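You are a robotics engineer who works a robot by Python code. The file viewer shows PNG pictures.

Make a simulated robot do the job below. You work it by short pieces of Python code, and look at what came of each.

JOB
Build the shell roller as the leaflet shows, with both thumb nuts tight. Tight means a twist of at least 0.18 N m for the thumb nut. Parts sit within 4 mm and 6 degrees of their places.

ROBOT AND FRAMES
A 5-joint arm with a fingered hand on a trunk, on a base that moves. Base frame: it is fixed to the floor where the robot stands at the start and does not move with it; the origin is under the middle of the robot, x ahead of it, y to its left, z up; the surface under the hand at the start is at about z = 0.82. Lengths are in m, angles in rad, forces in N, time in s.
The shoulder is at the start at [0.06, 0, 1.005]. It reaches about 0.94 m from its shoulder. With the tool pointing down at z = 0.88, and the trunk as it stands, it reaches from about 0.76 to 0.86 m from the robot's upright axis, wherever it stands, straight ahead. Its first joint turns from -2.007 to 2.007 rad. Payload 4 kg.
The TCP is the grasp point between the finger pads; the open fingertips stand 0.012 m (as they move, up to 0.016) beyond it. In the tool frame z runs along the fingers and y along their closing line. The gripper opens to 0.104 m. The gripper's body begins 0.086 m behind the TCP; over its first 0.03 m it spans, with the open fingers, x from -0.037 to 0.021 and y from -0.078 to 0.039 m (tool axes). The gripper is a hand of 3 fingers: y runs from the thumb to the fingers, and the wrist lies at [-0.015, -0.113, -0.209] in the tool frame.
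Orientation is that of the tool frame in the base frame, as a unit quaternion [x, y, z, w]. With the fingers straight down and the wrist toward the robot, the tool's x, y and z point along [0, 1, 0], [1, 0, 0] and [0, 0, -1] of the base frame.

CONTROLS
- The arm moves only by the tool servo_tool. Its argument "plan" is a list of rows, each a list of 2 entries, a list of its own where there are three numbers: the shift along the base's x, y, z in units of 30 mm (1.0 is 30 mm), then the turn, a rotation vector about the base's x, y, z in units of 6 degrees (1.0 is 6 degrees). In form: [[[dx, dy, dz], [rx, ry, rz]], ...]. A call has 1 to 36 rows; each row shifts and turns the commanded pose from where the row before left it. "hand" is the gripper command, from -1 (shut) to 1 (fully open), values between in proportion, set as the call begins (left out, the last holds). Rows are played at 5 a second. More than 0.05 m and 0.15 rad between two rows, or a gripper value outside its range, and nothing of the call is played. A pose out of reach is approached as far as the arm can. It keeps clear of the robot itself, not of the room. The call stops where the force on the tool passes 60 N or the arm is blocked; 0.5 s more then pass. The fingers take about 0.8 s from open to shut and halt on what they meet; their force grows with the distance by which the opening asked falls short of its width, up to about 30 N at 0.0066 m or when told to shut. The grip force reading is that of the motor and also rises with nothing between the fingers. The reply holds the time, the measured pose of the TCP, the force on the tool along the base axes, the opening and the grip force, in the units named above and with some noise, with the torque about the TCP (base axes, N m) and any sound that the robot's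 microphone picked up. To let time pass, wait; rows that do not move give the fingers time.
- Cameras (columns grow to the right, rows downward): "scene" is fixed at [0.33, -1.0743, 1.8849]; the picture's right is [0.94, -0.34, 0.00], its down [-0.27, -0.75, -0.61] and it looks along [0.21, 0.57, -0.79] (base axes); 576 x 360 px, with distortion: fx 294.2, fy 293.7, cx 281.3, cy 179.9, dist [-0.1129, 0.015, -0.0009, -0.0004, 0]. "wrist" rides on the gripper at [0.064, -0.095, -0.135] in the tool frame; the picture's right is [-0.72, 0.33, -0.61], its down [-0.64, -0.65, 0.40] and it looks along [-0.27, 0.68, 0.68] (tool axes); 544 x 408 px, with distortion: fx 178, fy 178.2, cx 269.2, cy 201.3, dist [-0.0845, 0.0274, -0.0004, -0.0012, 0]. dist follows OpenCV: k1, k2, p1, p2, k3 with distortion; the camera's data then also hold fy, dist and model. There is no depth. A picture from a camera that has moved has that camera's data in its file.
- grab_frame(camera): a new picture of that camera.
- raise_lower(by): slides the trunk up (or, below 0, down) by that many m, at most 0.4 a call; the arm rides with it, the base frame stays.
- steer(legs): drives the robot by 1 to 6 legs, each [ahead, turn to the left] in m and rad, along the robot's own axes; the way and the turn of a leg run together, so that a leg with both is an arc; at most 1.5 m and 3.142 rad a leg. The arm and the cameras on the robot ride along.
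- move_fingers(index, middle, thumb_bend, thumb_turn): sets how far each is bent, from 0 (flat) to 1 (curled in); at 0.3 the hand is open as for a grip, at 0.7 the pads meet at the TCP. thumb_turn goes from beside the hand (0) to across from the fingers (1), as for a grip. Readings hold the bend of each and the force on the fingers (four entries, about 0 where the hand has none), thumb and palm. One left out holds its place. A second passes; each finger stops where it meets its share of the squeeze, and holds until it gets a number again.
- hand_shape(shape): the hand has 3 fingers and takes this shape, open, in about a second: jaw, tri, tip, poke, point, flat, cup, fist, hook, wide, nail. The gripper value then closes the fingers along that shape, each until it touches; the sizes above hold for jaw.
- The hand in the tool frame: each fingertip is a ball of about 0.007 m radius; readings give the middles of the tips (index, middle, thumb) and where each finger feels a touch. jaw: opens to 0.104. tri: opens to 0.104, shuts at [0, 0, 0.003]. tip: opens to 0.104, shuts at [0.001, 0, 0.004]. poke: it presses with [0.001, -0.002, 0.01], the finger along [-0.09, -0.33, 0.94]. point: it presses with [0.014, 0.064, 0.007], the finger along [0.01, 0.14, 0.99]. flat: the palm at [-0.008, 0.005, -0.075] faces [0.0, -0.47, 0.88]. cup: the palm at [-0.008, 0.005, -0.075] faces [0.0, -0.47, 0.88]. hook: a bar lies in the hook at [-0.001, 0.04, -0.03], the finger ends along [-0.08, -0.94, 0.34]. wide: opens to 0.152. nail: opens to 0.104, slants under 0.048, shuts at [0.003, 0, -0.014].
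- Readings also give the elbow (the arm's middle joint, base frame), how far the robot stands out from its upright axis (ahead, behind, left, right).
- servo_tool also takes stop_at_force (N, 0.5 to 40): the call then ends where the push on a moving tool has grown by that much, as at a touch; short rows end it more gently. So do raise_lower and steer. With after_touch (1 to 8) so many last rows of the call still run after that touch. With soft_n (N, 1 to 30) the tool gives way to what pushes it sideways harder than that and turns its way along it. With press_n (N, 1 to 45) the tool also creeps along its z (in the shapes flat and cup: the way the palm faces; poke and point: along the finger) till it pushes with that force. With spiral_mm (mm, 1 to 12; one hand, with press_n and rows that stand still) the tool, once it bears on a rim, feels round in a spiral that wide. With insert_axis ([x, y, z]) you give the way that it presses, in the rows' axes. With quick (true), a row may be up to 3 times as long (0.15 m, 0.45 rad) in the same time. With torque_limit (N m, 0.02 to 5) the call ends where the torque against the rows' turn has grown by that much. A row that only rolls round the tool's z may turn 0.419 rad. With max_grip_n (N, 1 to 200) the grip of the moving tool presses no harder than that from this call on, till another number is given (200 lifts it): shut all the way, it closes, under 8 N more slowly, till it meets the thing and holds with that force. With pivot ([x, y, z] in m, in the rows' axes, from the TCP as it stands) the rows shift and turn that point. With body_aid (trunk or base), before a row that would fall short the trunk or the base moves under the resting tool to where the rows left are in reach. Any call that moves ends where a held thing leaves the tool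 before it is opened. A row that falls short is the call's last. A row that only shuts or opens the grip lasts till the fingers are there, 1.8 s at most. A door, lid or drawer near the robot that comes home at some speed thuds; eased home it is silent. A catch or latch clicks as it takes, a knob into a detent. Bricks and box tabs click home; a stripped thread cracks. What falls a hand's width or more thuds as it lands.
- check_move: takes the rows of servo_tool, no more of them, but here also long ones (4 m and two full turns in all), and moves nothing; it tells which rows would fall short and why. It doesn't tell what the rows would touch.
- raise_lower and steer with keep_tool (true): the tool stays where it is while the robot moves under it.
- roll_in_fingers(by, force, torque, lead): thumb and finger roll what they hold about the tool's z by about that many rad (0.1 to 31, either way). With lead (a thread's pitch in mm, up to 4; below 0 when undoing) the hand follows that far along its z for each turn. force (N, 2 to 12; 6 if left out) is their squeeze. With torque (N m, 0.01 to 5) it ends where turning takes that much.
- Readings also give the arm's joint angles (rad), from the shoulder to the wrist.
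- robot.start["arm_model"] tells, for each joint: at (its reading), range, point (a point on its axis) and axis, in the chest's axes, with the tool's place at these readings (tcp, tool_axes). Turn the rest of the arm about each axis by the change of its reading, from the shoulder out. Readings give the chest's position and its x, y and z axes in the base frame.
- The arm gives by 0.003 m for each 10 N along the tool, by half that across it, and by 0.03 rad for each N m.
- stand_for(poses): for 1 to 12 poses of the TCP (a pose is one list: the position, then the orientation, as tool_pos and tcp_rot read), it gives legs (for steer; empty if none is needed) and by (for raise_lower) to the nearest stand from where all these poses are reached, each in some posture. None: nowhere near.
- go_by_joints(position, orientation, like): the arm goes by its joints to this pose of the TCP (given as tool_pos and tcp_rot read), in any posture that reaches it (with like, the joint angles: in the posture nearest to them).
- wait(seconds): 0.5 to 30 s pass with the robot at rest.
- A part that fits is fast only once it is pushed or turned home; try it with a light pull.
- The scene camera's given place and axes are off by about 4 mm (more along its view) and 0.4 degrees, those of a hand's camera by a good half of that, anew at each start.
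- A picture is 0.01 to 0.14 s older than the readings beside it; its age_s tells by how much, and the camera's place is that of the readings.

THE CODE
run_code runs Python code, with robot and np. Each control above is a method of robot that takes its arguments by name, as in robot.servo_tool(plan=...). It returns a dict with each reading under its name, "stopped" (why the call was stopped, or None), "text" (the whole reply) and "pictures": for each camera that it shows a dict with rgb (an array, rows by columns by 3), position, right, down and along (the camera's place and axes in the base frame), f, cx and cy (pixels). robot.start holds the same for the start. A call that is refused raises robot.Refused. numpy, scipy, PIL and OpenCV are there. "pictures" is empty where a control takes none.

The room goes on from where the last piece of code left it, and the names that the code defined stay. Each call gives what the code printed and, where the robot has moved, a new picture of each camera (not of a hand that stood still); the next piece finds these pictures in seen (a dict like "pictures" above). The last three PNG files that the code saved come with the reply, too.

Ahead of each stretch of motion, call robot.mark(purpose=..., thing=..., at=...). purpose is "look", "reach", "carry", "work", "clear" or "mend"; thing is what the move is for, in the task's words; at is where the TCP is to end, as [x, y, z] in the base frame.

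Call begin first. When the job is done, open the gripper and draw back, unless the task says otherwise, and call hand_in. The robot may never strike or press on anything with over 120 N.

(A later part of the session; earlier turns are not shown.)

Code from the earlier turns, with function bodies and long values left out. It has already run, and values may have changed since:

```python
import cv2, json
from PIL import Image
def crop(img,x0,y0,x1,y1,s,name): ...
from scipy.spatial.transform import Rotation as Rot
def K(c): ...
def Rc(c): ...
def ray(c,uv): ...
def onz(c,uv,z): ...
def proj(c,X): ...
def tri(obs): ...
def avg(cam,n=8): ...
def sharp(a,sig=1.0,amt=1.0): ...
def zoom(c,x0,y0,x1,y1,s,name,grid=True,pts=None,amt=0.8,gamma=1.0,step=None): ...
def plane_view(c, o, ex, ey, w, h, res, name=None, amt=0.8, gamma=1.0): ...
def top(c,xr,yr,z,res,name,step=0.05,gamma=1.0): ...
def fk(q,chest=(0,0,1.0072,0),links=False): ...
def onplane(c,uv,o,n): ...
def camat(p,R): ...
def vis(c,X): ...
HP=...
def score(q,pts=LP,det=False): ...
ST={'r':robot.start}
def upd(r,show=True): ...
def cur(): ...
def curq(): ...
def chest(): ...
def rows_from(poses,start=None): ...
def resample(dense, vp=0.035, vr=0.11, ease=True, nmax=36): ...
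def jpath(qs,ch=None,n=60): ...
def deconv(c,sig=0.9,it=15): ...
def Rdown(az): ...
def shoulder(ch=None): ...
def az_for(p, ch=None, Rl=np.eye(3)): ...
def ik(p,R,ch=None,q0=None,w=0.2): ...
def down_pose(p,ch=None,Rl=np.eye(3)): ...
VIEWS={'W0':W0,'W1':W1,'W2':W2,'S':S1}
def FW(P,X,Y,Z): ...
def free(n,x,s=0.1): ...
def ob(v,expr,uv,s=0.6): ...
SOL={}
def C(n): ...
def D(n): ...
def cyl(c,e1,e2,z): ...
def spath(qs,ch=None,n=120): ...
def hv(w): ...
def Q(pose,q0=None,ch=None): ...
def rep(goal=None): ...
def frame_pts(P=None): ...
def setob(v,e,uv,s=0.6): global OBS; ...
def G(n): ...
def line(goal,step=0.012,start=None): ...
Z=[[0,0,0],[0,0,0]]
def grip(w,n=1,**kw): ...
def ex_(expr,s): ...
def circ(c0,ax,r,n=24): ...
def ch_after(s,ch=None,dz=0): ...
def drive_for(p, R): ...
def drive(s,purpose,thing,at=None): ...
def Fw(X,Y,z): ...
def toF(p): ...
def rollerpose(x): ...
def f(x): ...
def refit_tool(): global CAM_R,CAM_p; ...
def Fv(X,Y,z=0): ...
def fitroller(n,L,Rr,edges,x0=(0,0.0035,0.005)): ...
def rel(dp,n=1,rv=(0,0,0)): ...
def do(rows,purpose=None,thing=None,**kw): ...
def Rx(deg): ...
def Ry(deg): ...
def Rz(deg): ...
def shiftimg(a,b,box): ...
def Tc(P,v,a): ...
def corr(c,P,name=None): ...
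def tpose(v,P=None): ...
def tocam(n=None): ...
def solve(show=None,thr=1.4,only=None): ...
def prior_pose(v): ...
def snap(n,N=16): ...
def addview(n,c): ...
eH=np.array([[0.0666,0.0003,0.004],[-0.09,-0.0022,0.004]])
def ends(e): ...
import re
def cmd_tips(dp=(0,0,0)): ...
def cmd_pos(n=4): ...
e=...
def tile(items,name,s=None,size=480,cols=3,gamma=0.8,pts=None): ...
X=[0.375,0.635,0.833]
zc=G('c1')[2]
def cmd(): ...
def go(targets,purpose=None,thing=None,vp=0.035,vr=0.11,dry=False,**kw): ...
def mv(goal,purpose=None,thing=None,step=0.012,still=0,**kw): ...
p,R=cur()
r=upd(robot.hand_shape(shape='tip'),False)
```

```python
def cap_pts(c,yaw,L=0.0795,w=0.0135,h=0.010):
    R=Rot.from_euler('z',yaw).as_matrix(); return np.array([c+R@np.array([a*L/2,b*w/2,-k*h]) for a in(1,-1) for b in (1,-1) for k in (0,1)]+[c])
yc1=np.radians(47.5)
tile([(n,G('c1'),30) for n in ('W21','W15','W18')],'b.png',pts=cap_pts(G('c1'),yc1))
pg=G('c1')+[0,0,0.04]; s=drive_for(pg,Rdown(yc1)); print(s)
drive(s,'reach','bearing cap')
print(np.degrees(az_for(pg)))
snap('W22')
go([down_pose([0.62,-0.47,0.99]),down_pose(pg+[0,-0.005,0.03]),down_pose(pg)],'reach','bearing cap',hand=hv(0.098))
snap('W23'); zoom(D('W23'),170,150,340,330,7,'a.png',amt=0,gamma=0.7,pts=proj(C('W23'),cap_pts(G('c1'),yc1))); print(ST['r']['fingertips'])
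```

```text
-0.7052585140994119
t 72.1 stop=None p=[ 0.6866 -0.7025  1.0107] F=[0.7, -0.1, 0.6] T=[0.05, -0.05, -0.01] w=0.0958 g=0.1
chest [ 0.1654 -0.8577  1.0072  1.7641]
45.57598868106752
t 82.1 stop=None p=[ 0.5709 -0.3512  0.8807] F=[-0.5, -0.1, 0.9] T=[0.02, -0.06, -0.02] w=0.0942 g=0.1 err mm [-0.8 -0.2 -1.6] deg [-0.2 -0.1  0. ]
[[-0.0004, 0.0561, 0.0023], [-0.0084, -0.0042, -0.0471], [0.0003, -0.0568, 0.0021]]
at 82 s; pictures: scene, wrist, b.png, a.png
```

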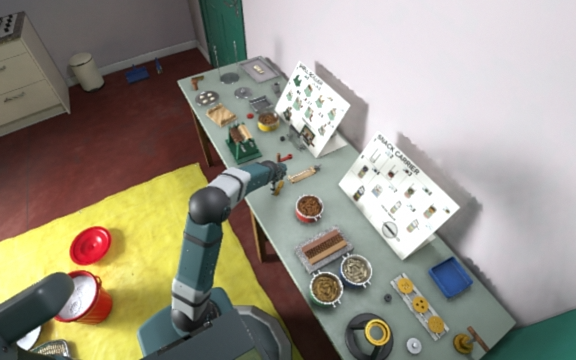

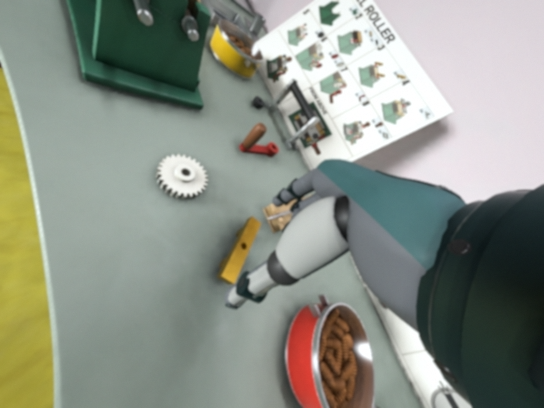

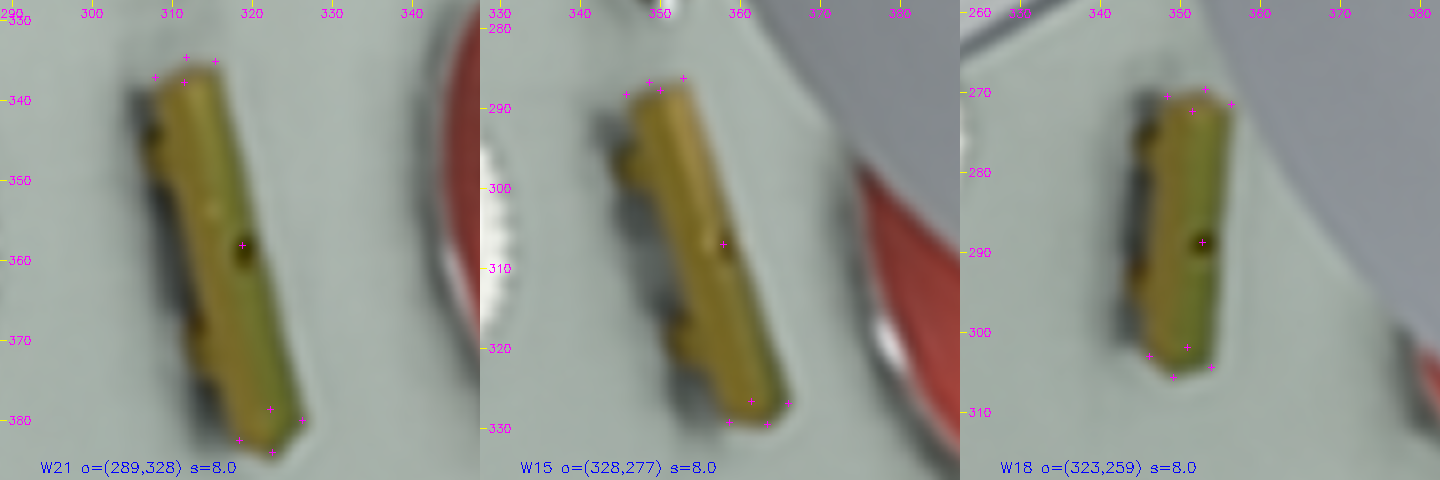

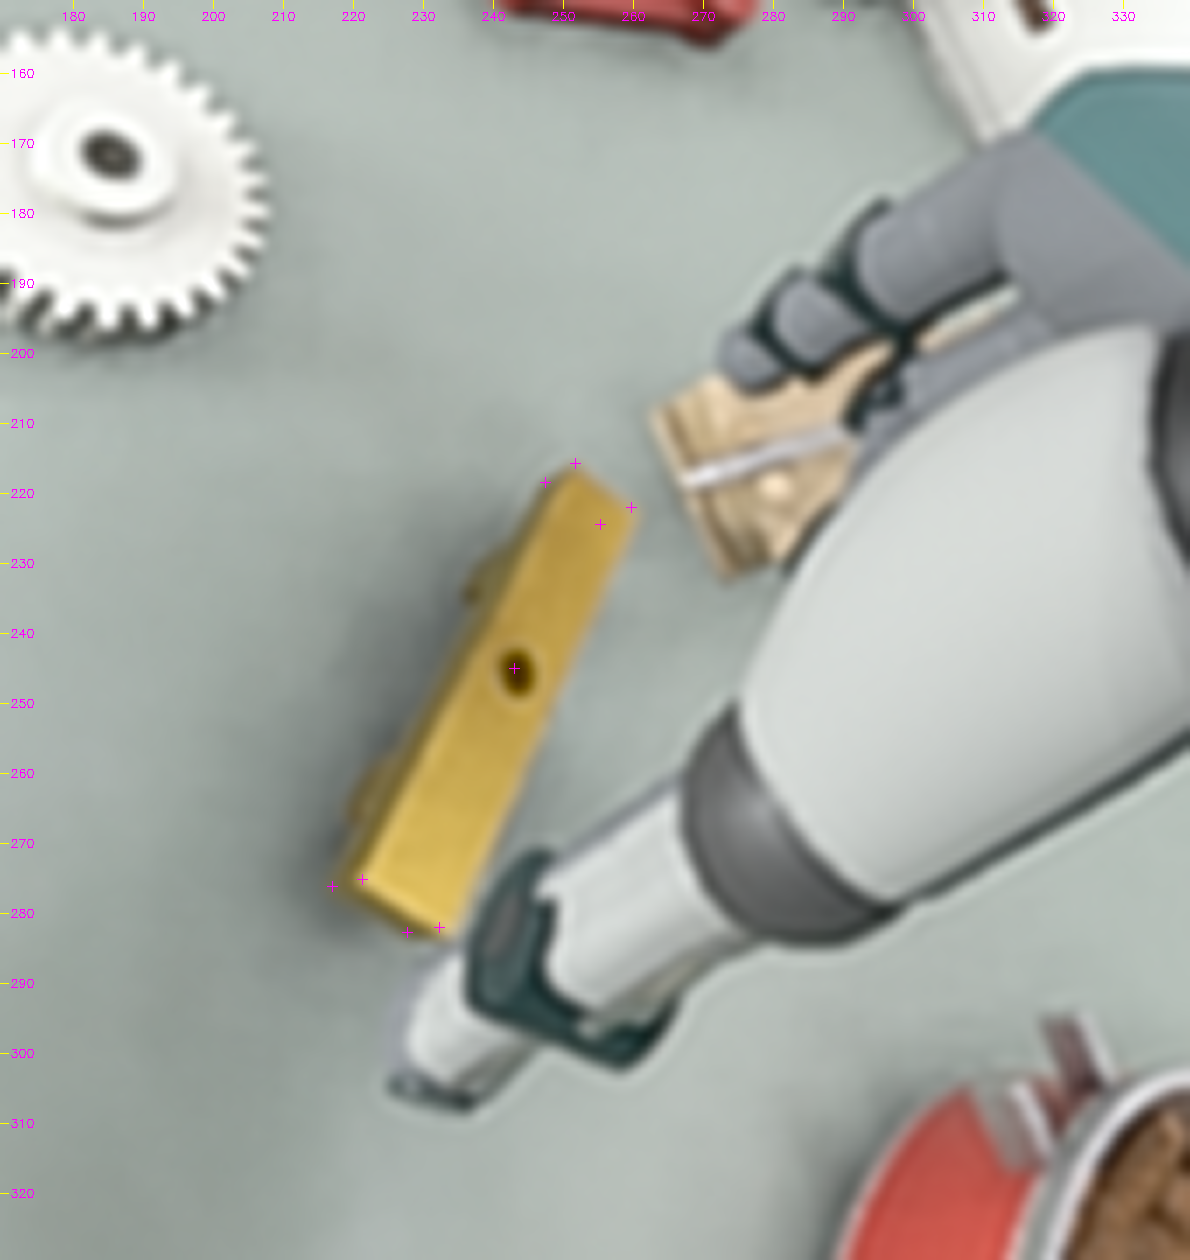

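```python
snap('W23',40); VIEWS['W23']['d']=deconv(VIEWS['W23'],1.0,30)['rgbf']
ob('W23','G("c1")',(243.4,245.5)); ob('W23','G("wg")',(185.3,171.6)); ob('W21','G("c1")',(319,358.6)); ob('W21','G("wg")',(277.5,362.3))
ob('W21','F(0,(Yi+Yo)/2,Hs)',(146.5,278.8)); ob('W21','F(0,-(Yi+Yo)/2,Hs)',(254.5,346.3)); ob('W21','G("n1")',(248.8,222.6))
solve(['c1','wg'])
zoom(D('W23'),120,0,220,55,13,'a.png',amt=0,gamma=0.7,step=5)
g=G('wg'); top(D('W23'),(g[0]-0.035,g[0]+0.035),(g[1]-0.035,g[1]+0.035),g[2],0.0001,'b.png',step=0.01,gamma=1.5)
zoom(D('W23'),230,110,300,170,13,'c.png',amt=0,gamma=0.7,step=5)
```

```text
rms 0.42 extra [-1.2  0.1 -0.2  0.5 -1.  -1. ]
   W2 F(Xb,-Yi,tb) [-1.4 -0.9]
   W4 F(-Xs+ws/2,Yo,Hb) [ 0.1 -1.9]
fx=0.4868(0.5), fy=-0.0548(0.4), yaw=0.1131(1.6), zt=0.8254(2.5), Yi=0.0540(0.1), Yo=0.0675(0.2), H=0.1056(2.5), Xs=0.0215(0.2), Hs=0.1359(2.5), hx=0.0004(0.4), hrx=0.0029(1.5), hy=0.0001(0.4), hry=-0.0013(1.4), hz=0.0031(0.6), hrz=-0.0024(1.1), Hb=0.0842(2.5), wg_x=0.5220(0.6), wg_y=-0.2581(0.8), wg_z=0.8350(0.9), c1_x=0.5719(0.8), c1_y=-0.3514(0.8), c1_z=0.8421(1.0)
at 82 s; pictures: a.png, b.png, c.png
```

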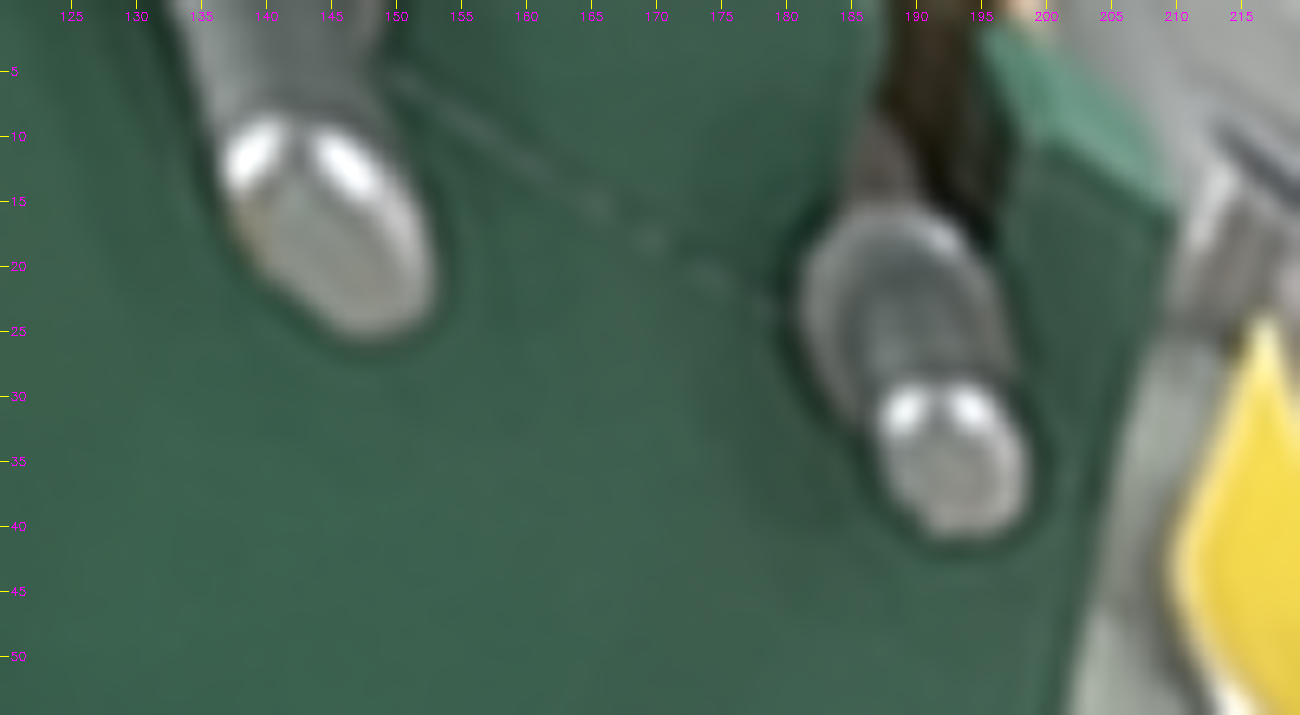

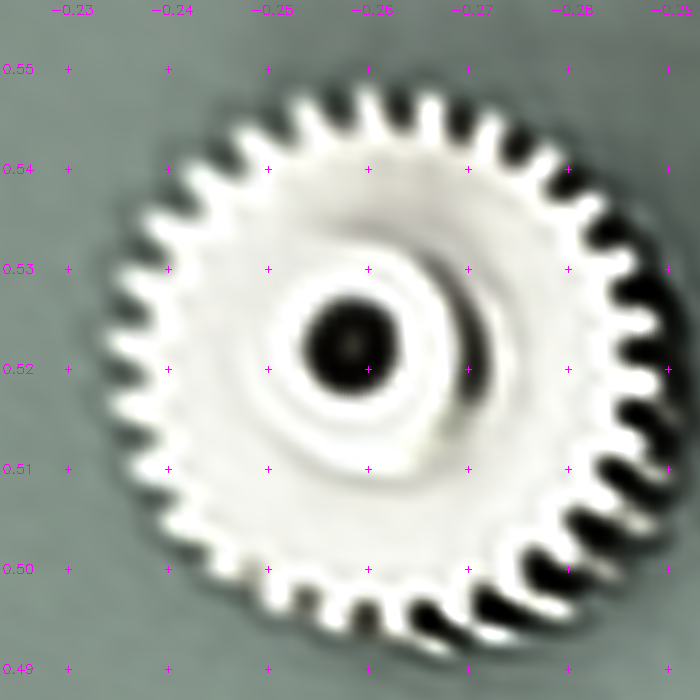

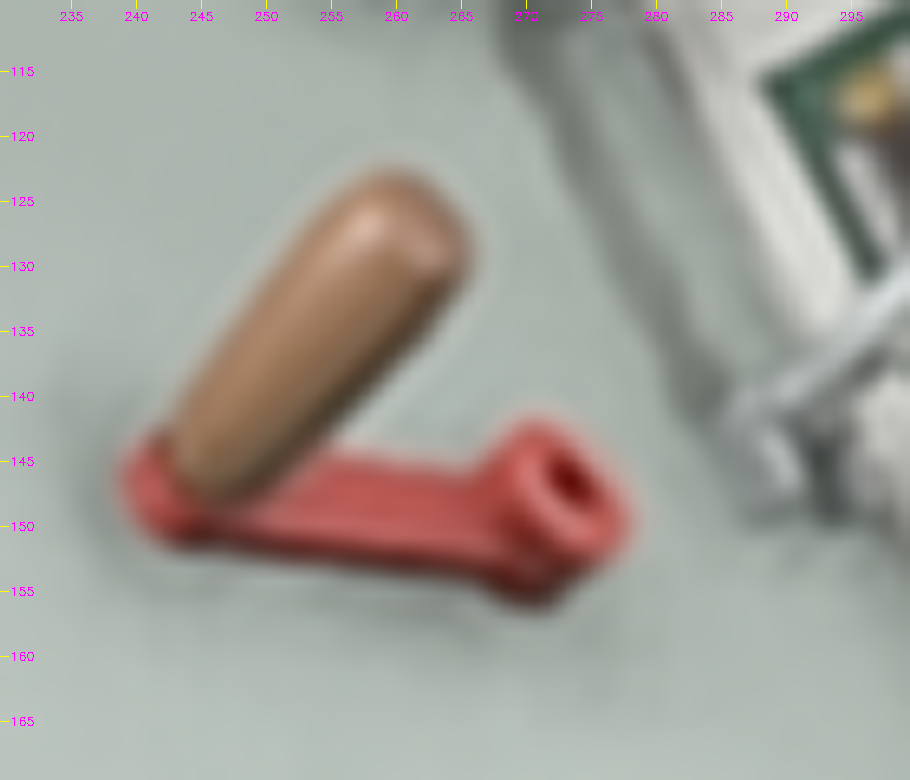

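```python
pg=G('c1')+[0,0,-0.0012]
r=mv(down_pose(pg),'reach','bearing cap',step=0.008,stop_at_force=5)
if not r['stopped']:
    grip(None,max_grip_n=12)
    snap('W24'); zoom(D('W24'),200,170,320,310,9,'a.png',amt=0,gamma=0.7,pts=proj(C('W24'),cap_pts(G('c1'),yc1)))
```

```text
t 84.2 stop=None p=[ 0.5721 -0.3518  0.8418] F=[0.6, 0.3, -0.2] T=[0.02, 0.01, 0.02] w=0.0942 g=0.0 err mm [ 0.2 -0.4  0.9] deg [-0.1 -0.1  0.1]
t 88.3 stop=None p=[ 0.5722 -0.3517  0.8416] F=[0.1, -0.5, 0.3] T=[0.03, 0.01, 0.01] w=0.0000 g=8.1
   > mean force: [0.04, 0.03, 0.02]
[[0.0012, 0.0035, 0.0038], [-0.0084, -0.0042, -0.0471], [-0.0002, -0.0084, 0.0041]] [0.2, 0.1, 0.0, 0.0, 0.1, 0.0]
at 89 s; pictures: scene, wrist, a.png
```

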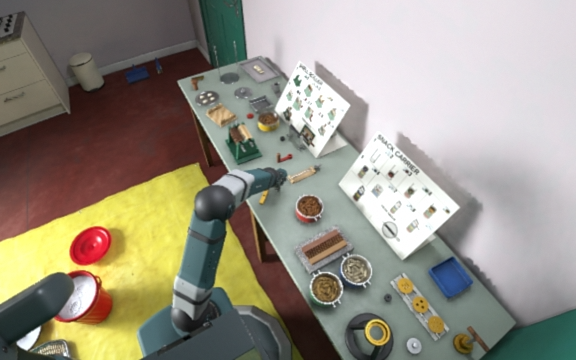

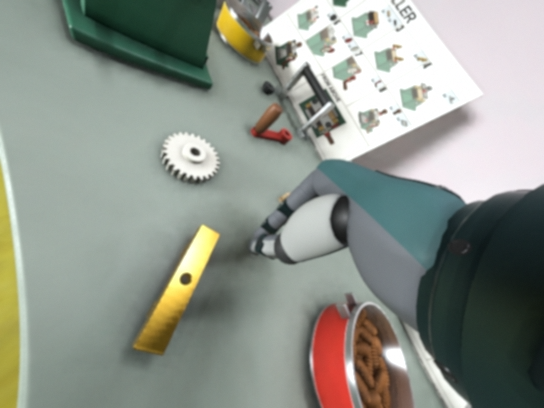

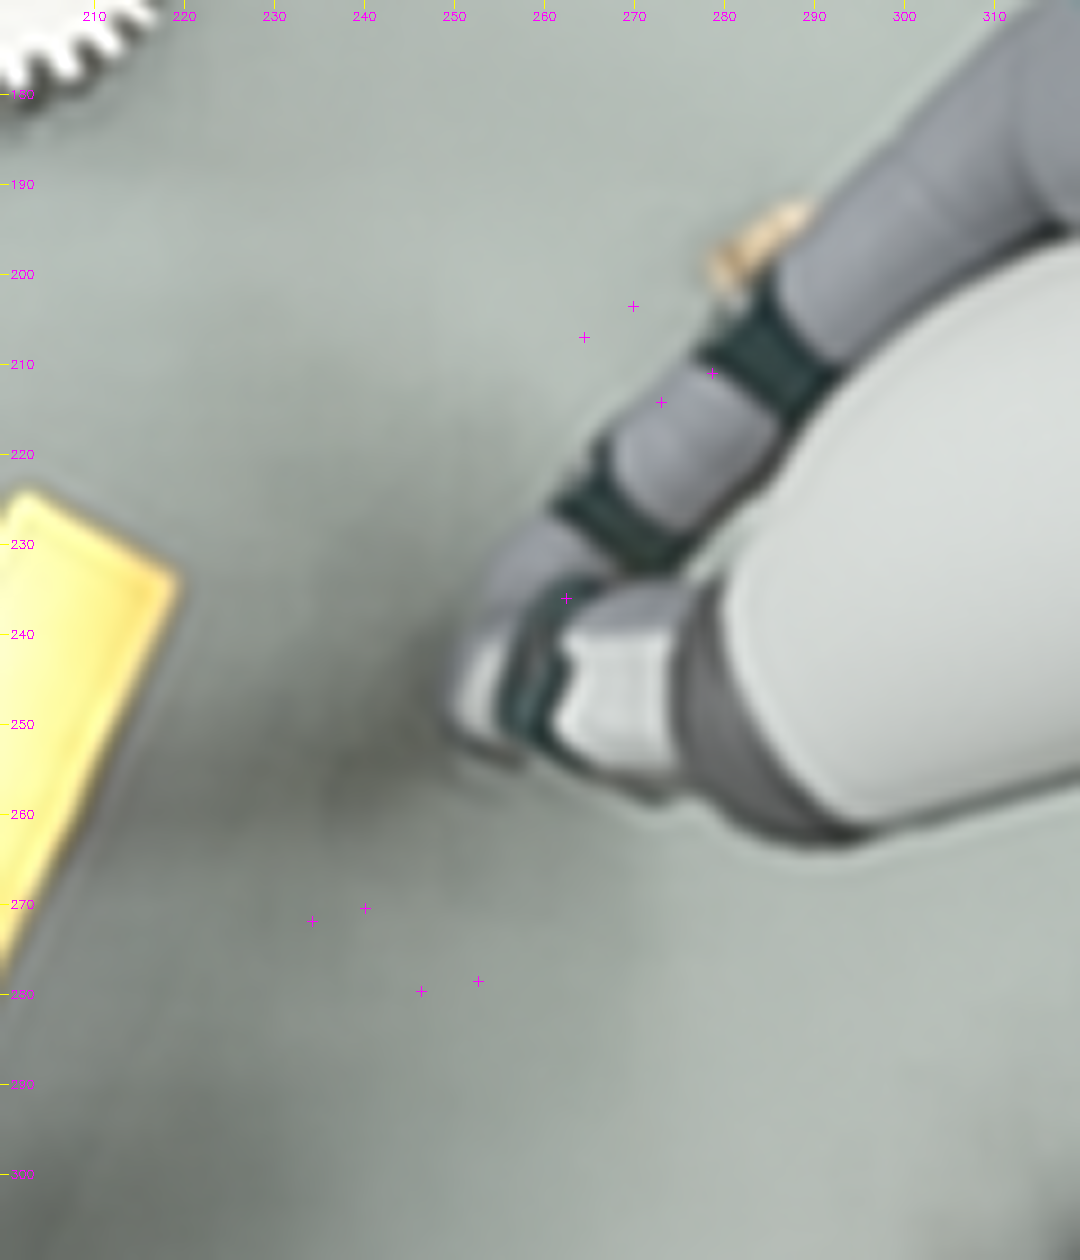

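```python
S5=avg('scene',20); VIEWS['S5']=S5
zoom(D('W24'),120,205,240,365,8,'a.png',amt=0,gamma=1.0)
c=C('W24')
print('hole',onz(c,[185.5,278],0.8421))
top(D('W24'),(0.44,0.60),(-0.42,-0.28),0.8421,0.00015,'b.png',step=0.01)
zoom(D('S5'),245,170,295,215,18,'c.png',amt=0,step=5)
```

```text
hole [[ 0.4982 -0.3713  0.8421]]
at 89 s; pictures: a.png, b.png, c.png
```

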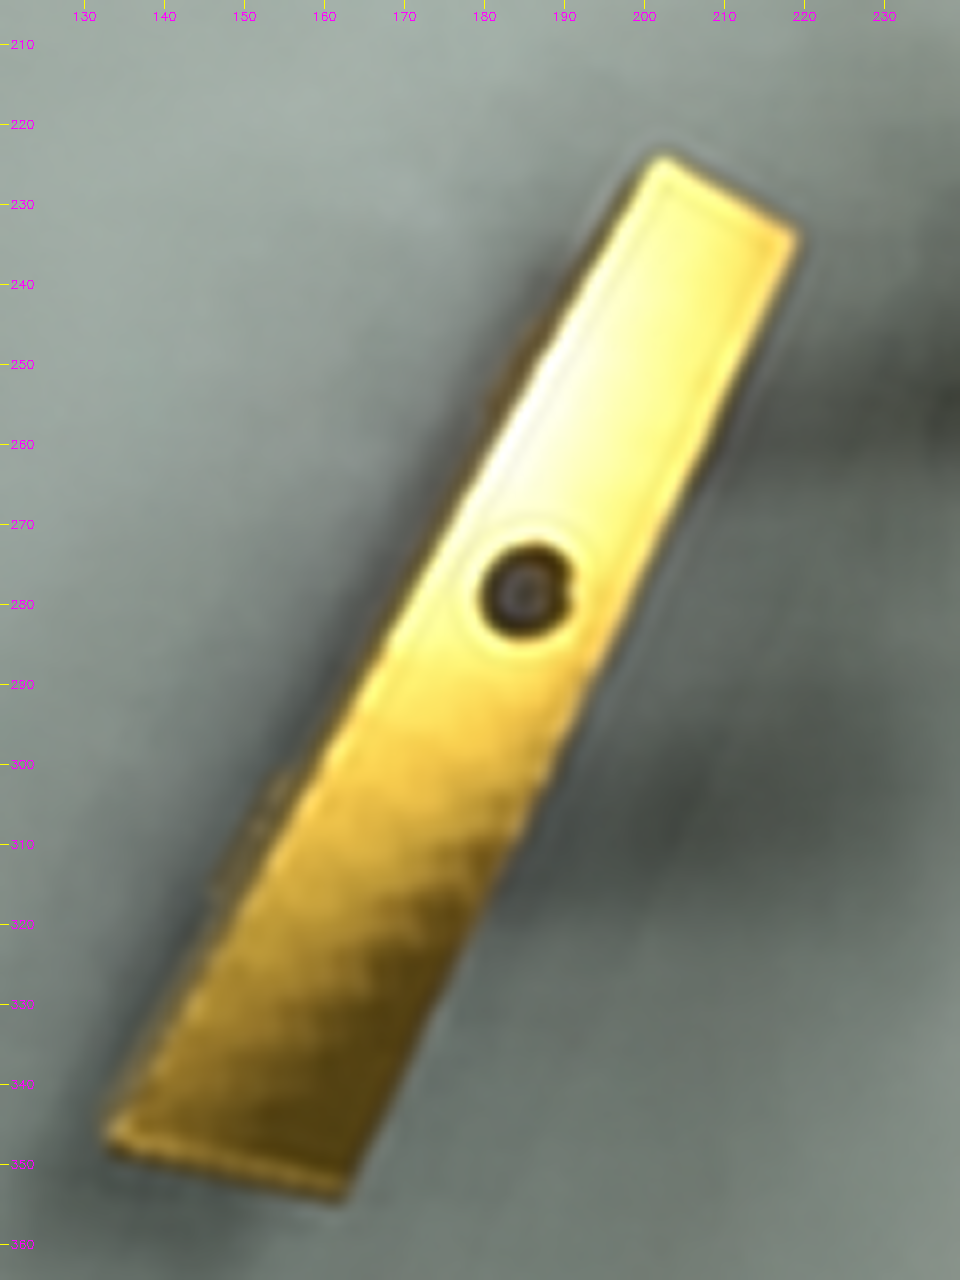

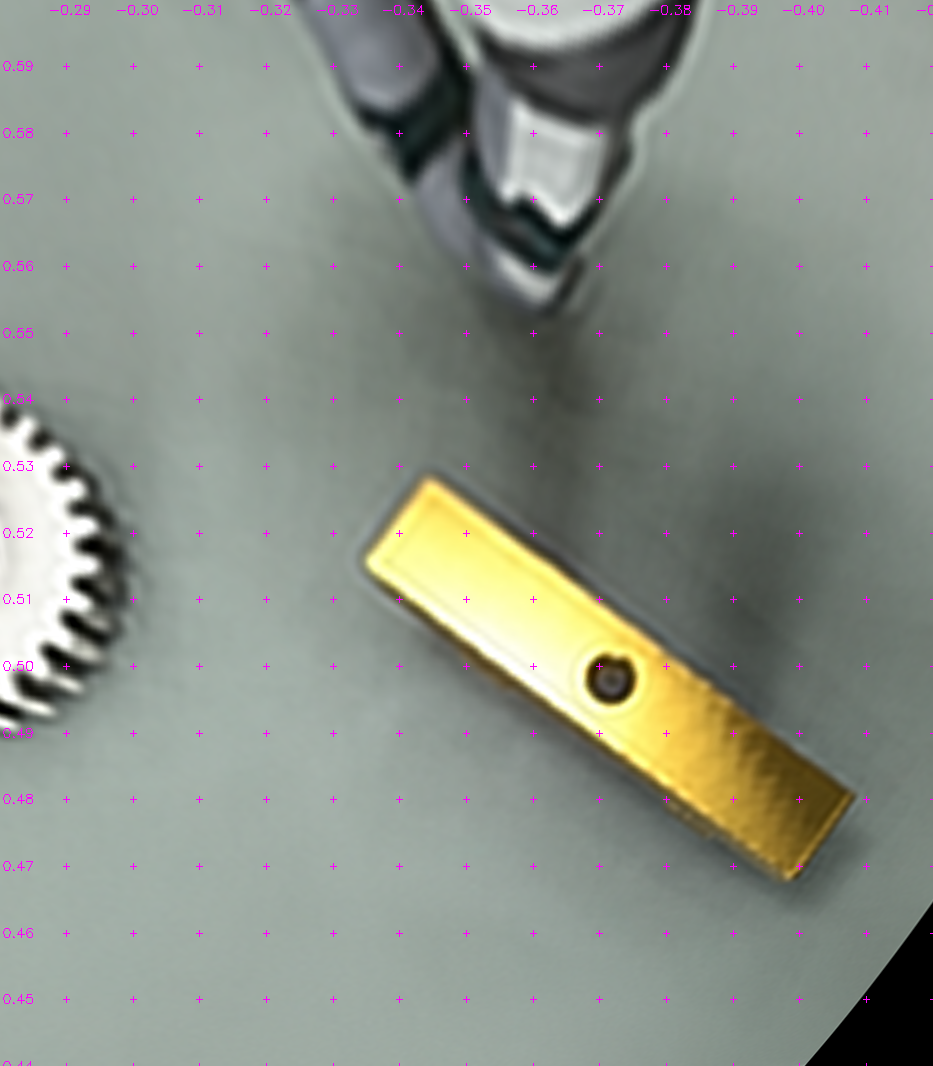

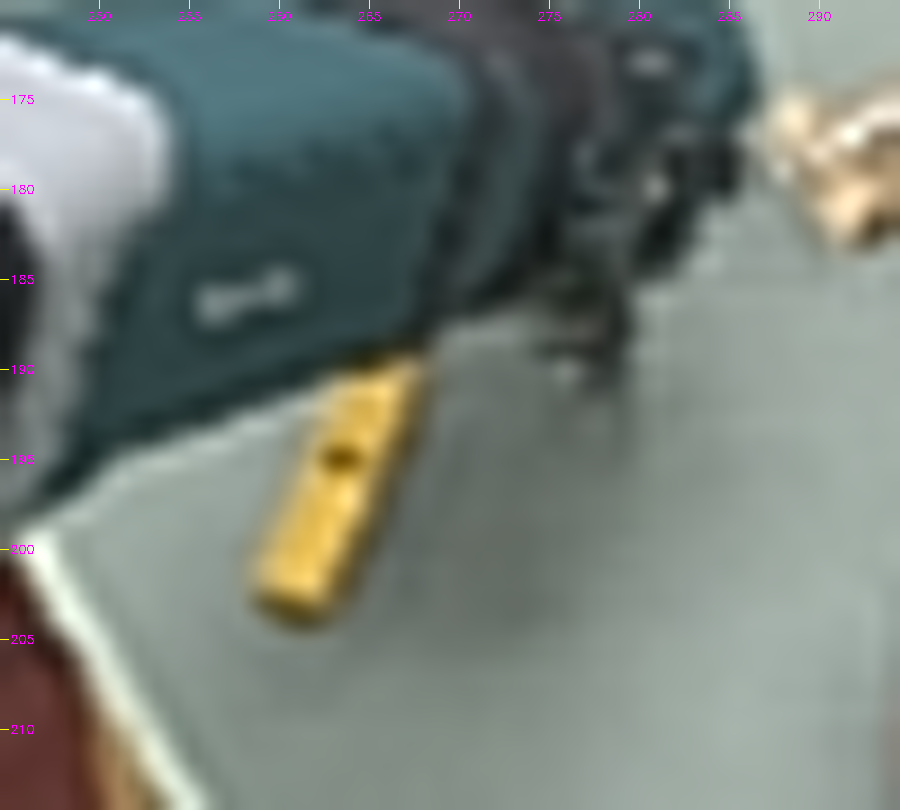

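```python
def tilt_for(p,yaw,ch=None):
    # tool with its y along yaw (level), leaned about y so that the arm can hold it
    from scipy.optimize import brentq
    f=lambda ph:(az_for(p,ch,Ry(ph))-yaw)
    ph=brentq(f,-60,60); return ph,Rdown(yaw)@Ry(ph)
c1=np.array([0.4982,-0.3713,0.8421]); yc1=np.radians(53.2)
ph,Rg=tilt_for(c1,yc1); print(ph)
p,R=cur()
go([(p+[-0.005,0,0.025],R),(c1+[0,0,0.035],Rg)],'mend','bearing cap',vp=0.025)
r=upd(robot.hand_shape(shape='tri'),False); print(r['fingertips'],r['gripper_width'])
snap('W25'); zoom(D('W25'),170,150,340,330,7,'a.png',amt=0,gamma=0.8,pts=proj(C('W25'),cap_pts(c1,yc1,w=0.0157)))
```

```text
-2.549306458104526
t 91.0 stop=None p=[ 0.4983 -0.3709  0.8771] F=[0.4, -0.1, -0.4] T=[0.0, -0.04, 0.01] w=0.0000 g=12.3 err mm [ 0.1  0.4 -0. ] deg [ 0.1 -0.  -0.1]
[[0.007, 0.0522, 0.005], [-0.0089, 0.0513, 0.0039], [-0.0009, -0.0557, 0.0018]] 0.0933
at 92 s; pictures: scene, wrist, a.png
```

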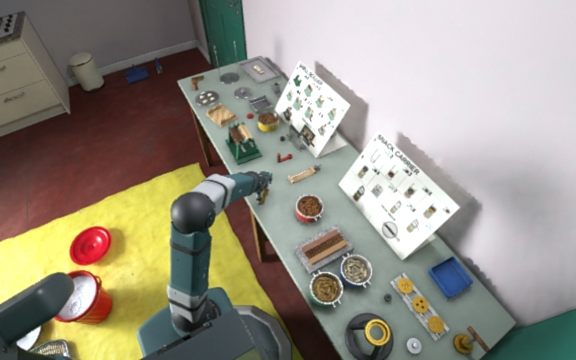

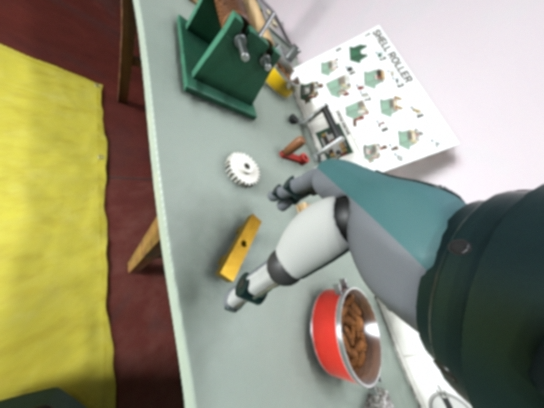

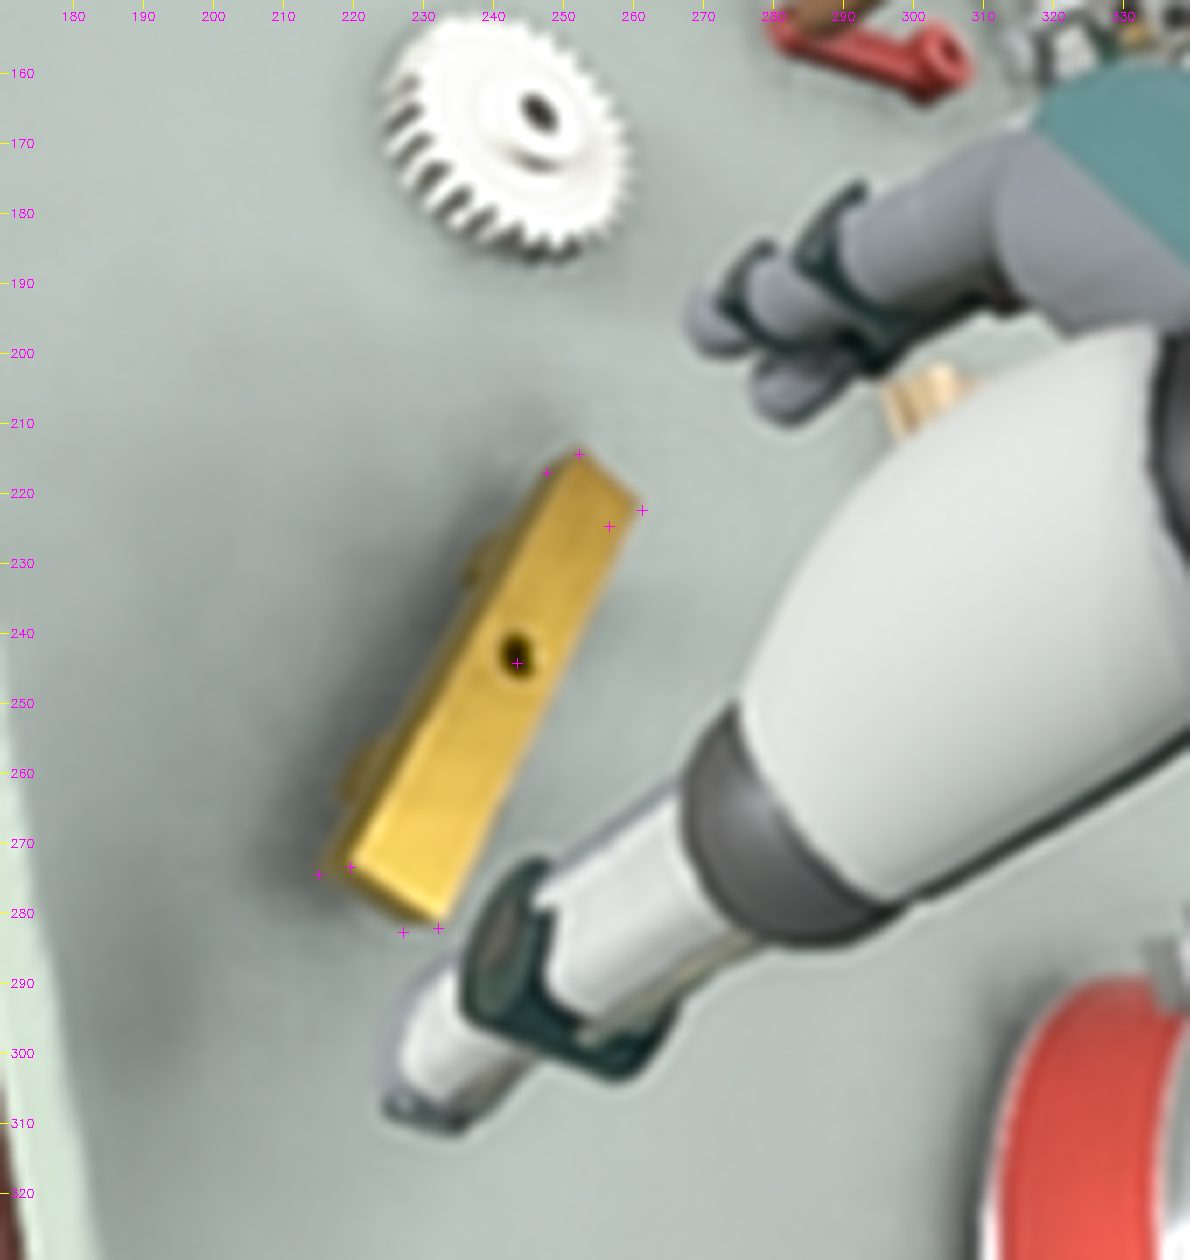

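```python
c1,e=tri([(C('W25'),(243.3,243.2)),(C('W24'),(185.4,278)),(C('S5'),(263.4,194.9))]); print(c1,e)
c1=onz(C('W25'),(243.3,243.2),0.842)[0]*0.5+np.array([0.4982,-0.3713,0.842])*0.5; print(c1)
pg=c1+[0,0,-0.0035]+Rg[:,0]*0.0005
r=mv((pg,Rg),'mend','bearing cap',step=0.008,stop_at_force=4,hand=hv(0.096)); print(r['fingertips'])
if not r['stopped']:
    grip(0.074,n=3,max_grip_n=4)
    snap('W26'); zoom(D('W26'),200,170,320,320,9,'a.png',amt=0,gamma=0.7,pts=proj(C('W26'),cap_pts(c1,yc1,w=0.0157)))
```

```text
[ 0.497  -0.3711  0.8435] [array([-0.2,  0.7]), array([-1.3, -0. ]), array([ 0.2, -0.2])]
[ 0.4983 -0.3707  0.842 ]
t 94.0 stop=None p=[ 0.4977 -0.3734  0.8376] F=[-0.1, -0.8, -0.4] T=[-0.02, 0.0, 0.03] w=0.0938 g=0.1 err mm [-0.2 -3.  -0.9] deg [ 0.1 -0.  -0.2]
[[0.0084, 0.055, 0.0035], [-0.0079, 0.0546, 0.0032], [-0.0009, -0.0557, 0.0018]]
t 95.3 stop=None p=[ 0.4976 -0.3736  0.8378] F=[0.5, 0.3, 0.2] T=[-0.04, -0.01, -0.03] w=0.0818 g=3.8
   > mean force: [-0.27, -0.3, -0.08]
   > touch: [[0.0087, 0.0403, 0.0034], [-0.0062, 0.0403, 0.004], [-0.0009, -0.0384, 0.0038]]
[[0.009, 0.0467, 0.0036], [-0.0094, 0.0463, 0.0039], [-0.0002, -0.0459, 0.0044]] [0.3, 1.3, 0.0, 0.0, 2.1, 0.1]
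at 95 s; pictures: scene, wrist, a.png
```

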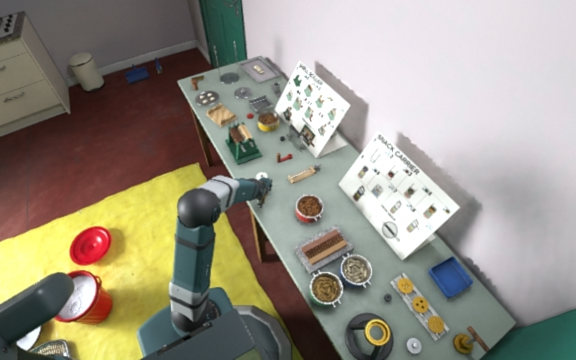

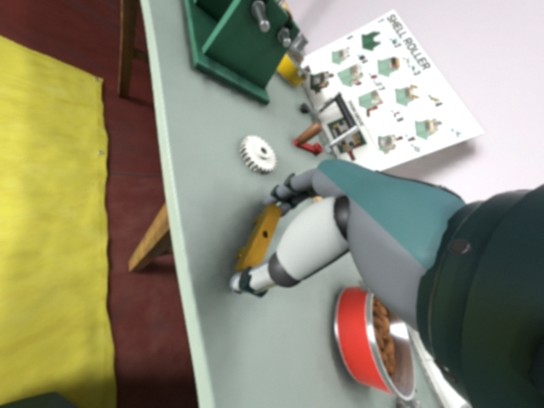

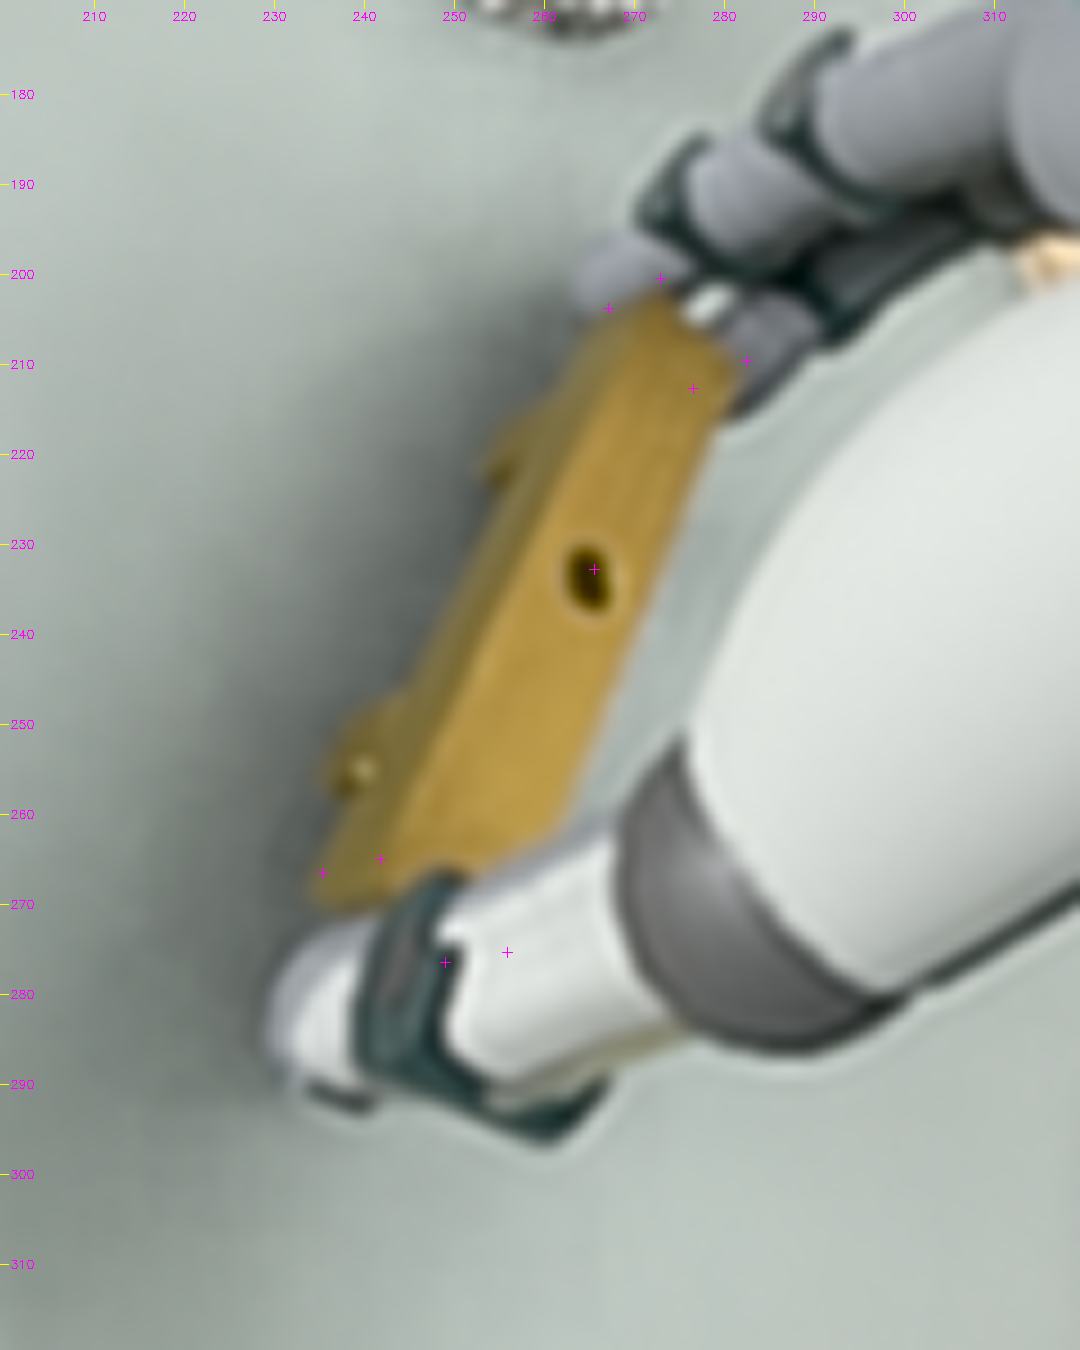

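```python
robot.mark(purpose='carry',thing='bearing cap',at=list(map(float,cur()[0]+[0,0,0.02])))
grip(0.072,n=2,max_grip_n=7)
p,R=cmd()
r=mv((p+[0,0,0.02],R),step=0.006,still=2); print(r['fingertips'],r['finger forces'])
snap('W27'); zoom(D('W27'),200,170,320,320,9,'a.png',amt=0,gamma=0.7)
```

```text
t 96.1 stop=None p=[ 0.4977 -0.3734  0.8376] F=[0.5, -0.5, 0.3] T=[0.02, -0.02, -0.03] w=0.0742 g=6.8
   > mean force: [0.1, -0.34, -0.28]
   > touch: [[0.0087, 0.0417, 0.0037], [-0.0032, 0.0422, 0.0012], [-0.0003, -0.0366, 0.003]]
[[0.009, 0.0467, 0.0036], [-0.0088, 0.0408, 0.0041], [-0.0002, -0.0428, 0.0034]] [4.8, 0.9, 0.0, 0.0, 5.1, 0.1]
t 97.8 stop=None p=[ 0.497  -0.3737  0.8571] F=[-0.7, -0.2, -1.4] T=[-0.02, 0.0, 0.0] w=0.0717 g=2.2 err mm [ 0.2 -0.5 -0.9] deg [0. 0. 0.]
   > mean force: [0.07, -0.24, -1.38]
   > touch: [[0.0081, 0.0418, 0.0035], [-0.0038, 0.0419, 0.003], [0.0004, -0.0383, 0.0028]]
[[0.0076, 0.047, 0.0045], [-0.0088, 0.0408, 0.0041], [0.0004, -0.0436, 0.0026]] [3.3, 1.1, 0.0, 0.0, 2.9, 0.1]
at 98 s; pictures: scene, wrist, a.png
```

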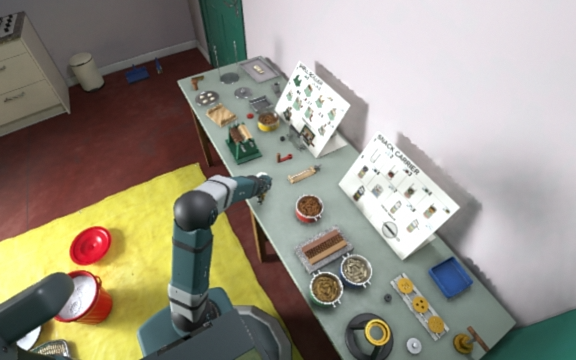

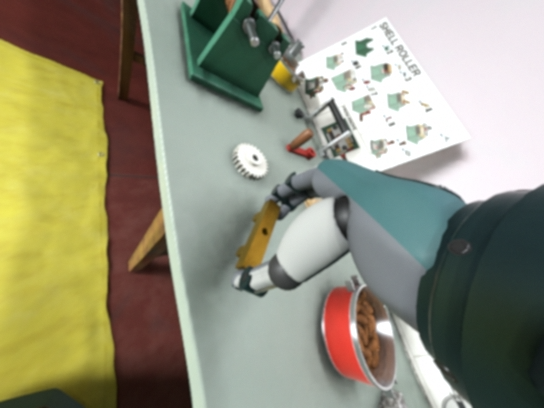

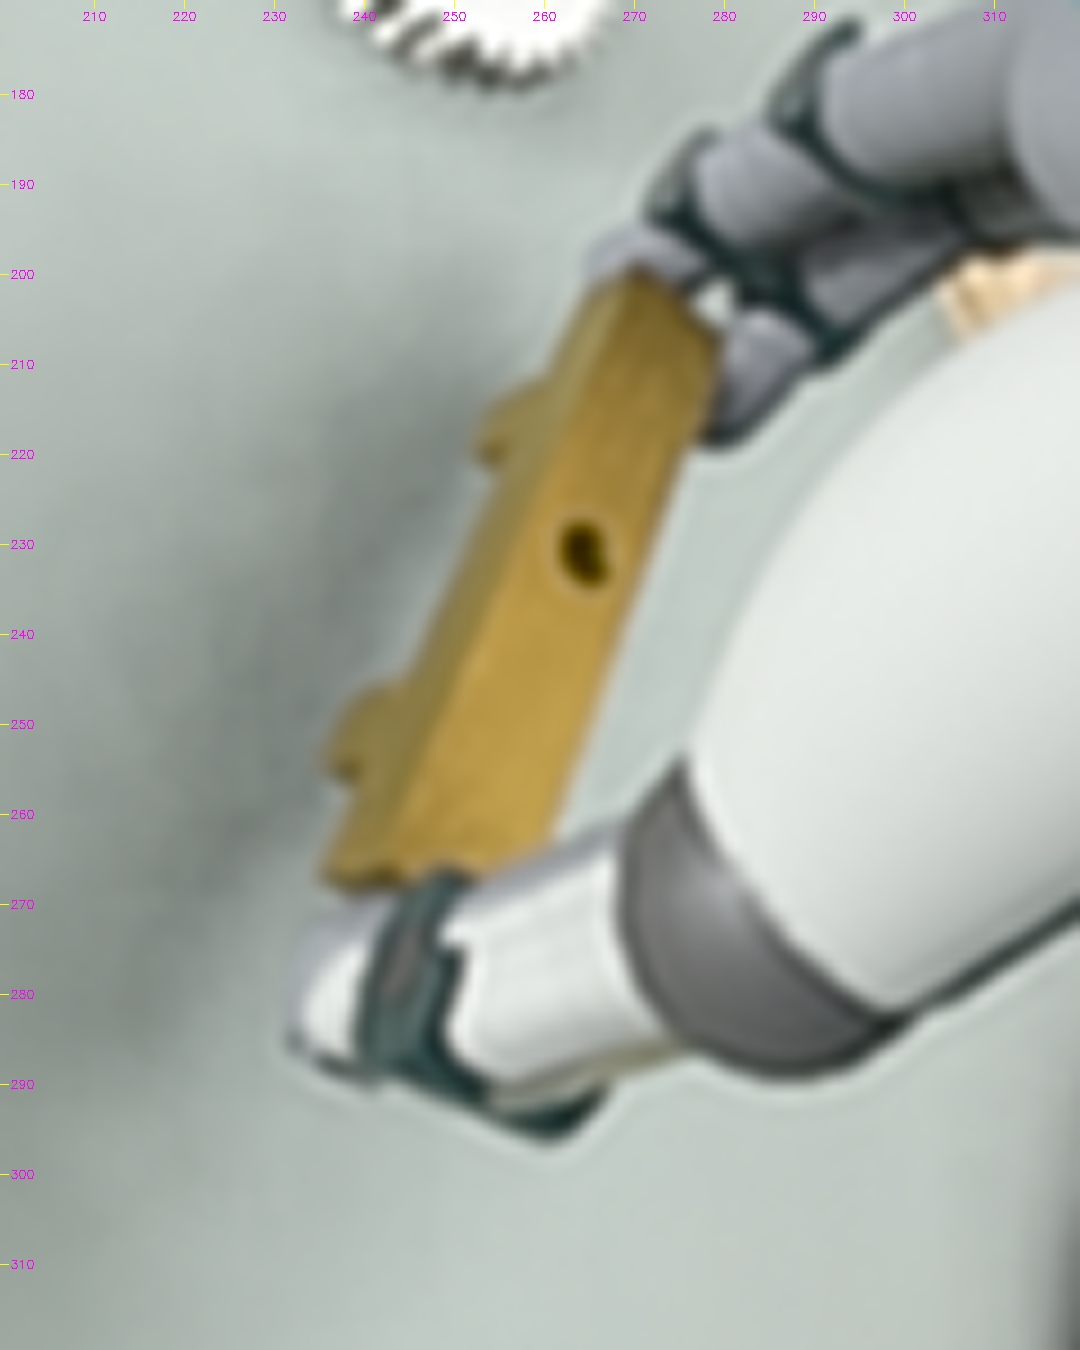

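```python
grip(0.066,n=3,max_grip_n=5)
snap('W28')
r=upd(robot.wait(seconds=1.0),False); rep(); print(r['fingertips'],r['finger forces'])
snap('W29')
tile([(n,cur()[0],60) for n in ('W27','W28','W29')],'a.png',gamma=0.7)
```

```text
t 98.5 stop=None p=[ 0.497  -0.3737  0.857 ] F=[-0.3, 0.0, -1.4] T=[-0.03, 0.03, -0.02] w=0.0692 g=4.6
   > mean force: [-0.14, -0.2, -1.34]
   > touch: [[0.0074, 0.0414, 0.0025], [-0.0016, 0.0408, 0.0022], [-0.0002, -0.0373, 0.003]]
[[0.0091, 0.0461, 0.0031], [-0.0092, 0.04, 0.0038], [0.0004, -0.0436, 0.0026]] [4.9, 0.5, 0.0, 0.0, 5.1, 0.0]
t 99.5 stop=None p=[ 0.497  -0.3737  0.8571] F=[-0.9, -1.2, -2.0] T=[-0.01, 0.02, -0.03] w=0.0685 g=4.9
   > mean force: [0.19, -0.26, -1.45]
   > touch: [[0.008, 0.0413, 0.0034], [-0.0021, 0.0416, 0.0025], [0.0005, -0.0387, 0.0034]]
[[0.0091, 0.0461, 0.0031], [-0.0094, 0.0389, 0.0034], [0.0004, -0.0436, 0.0026]] [5.0, 0.5, 0.1, 0.0, 5.0, 0.1]
at 100 s; pictures: scene, wrist, a.png
```

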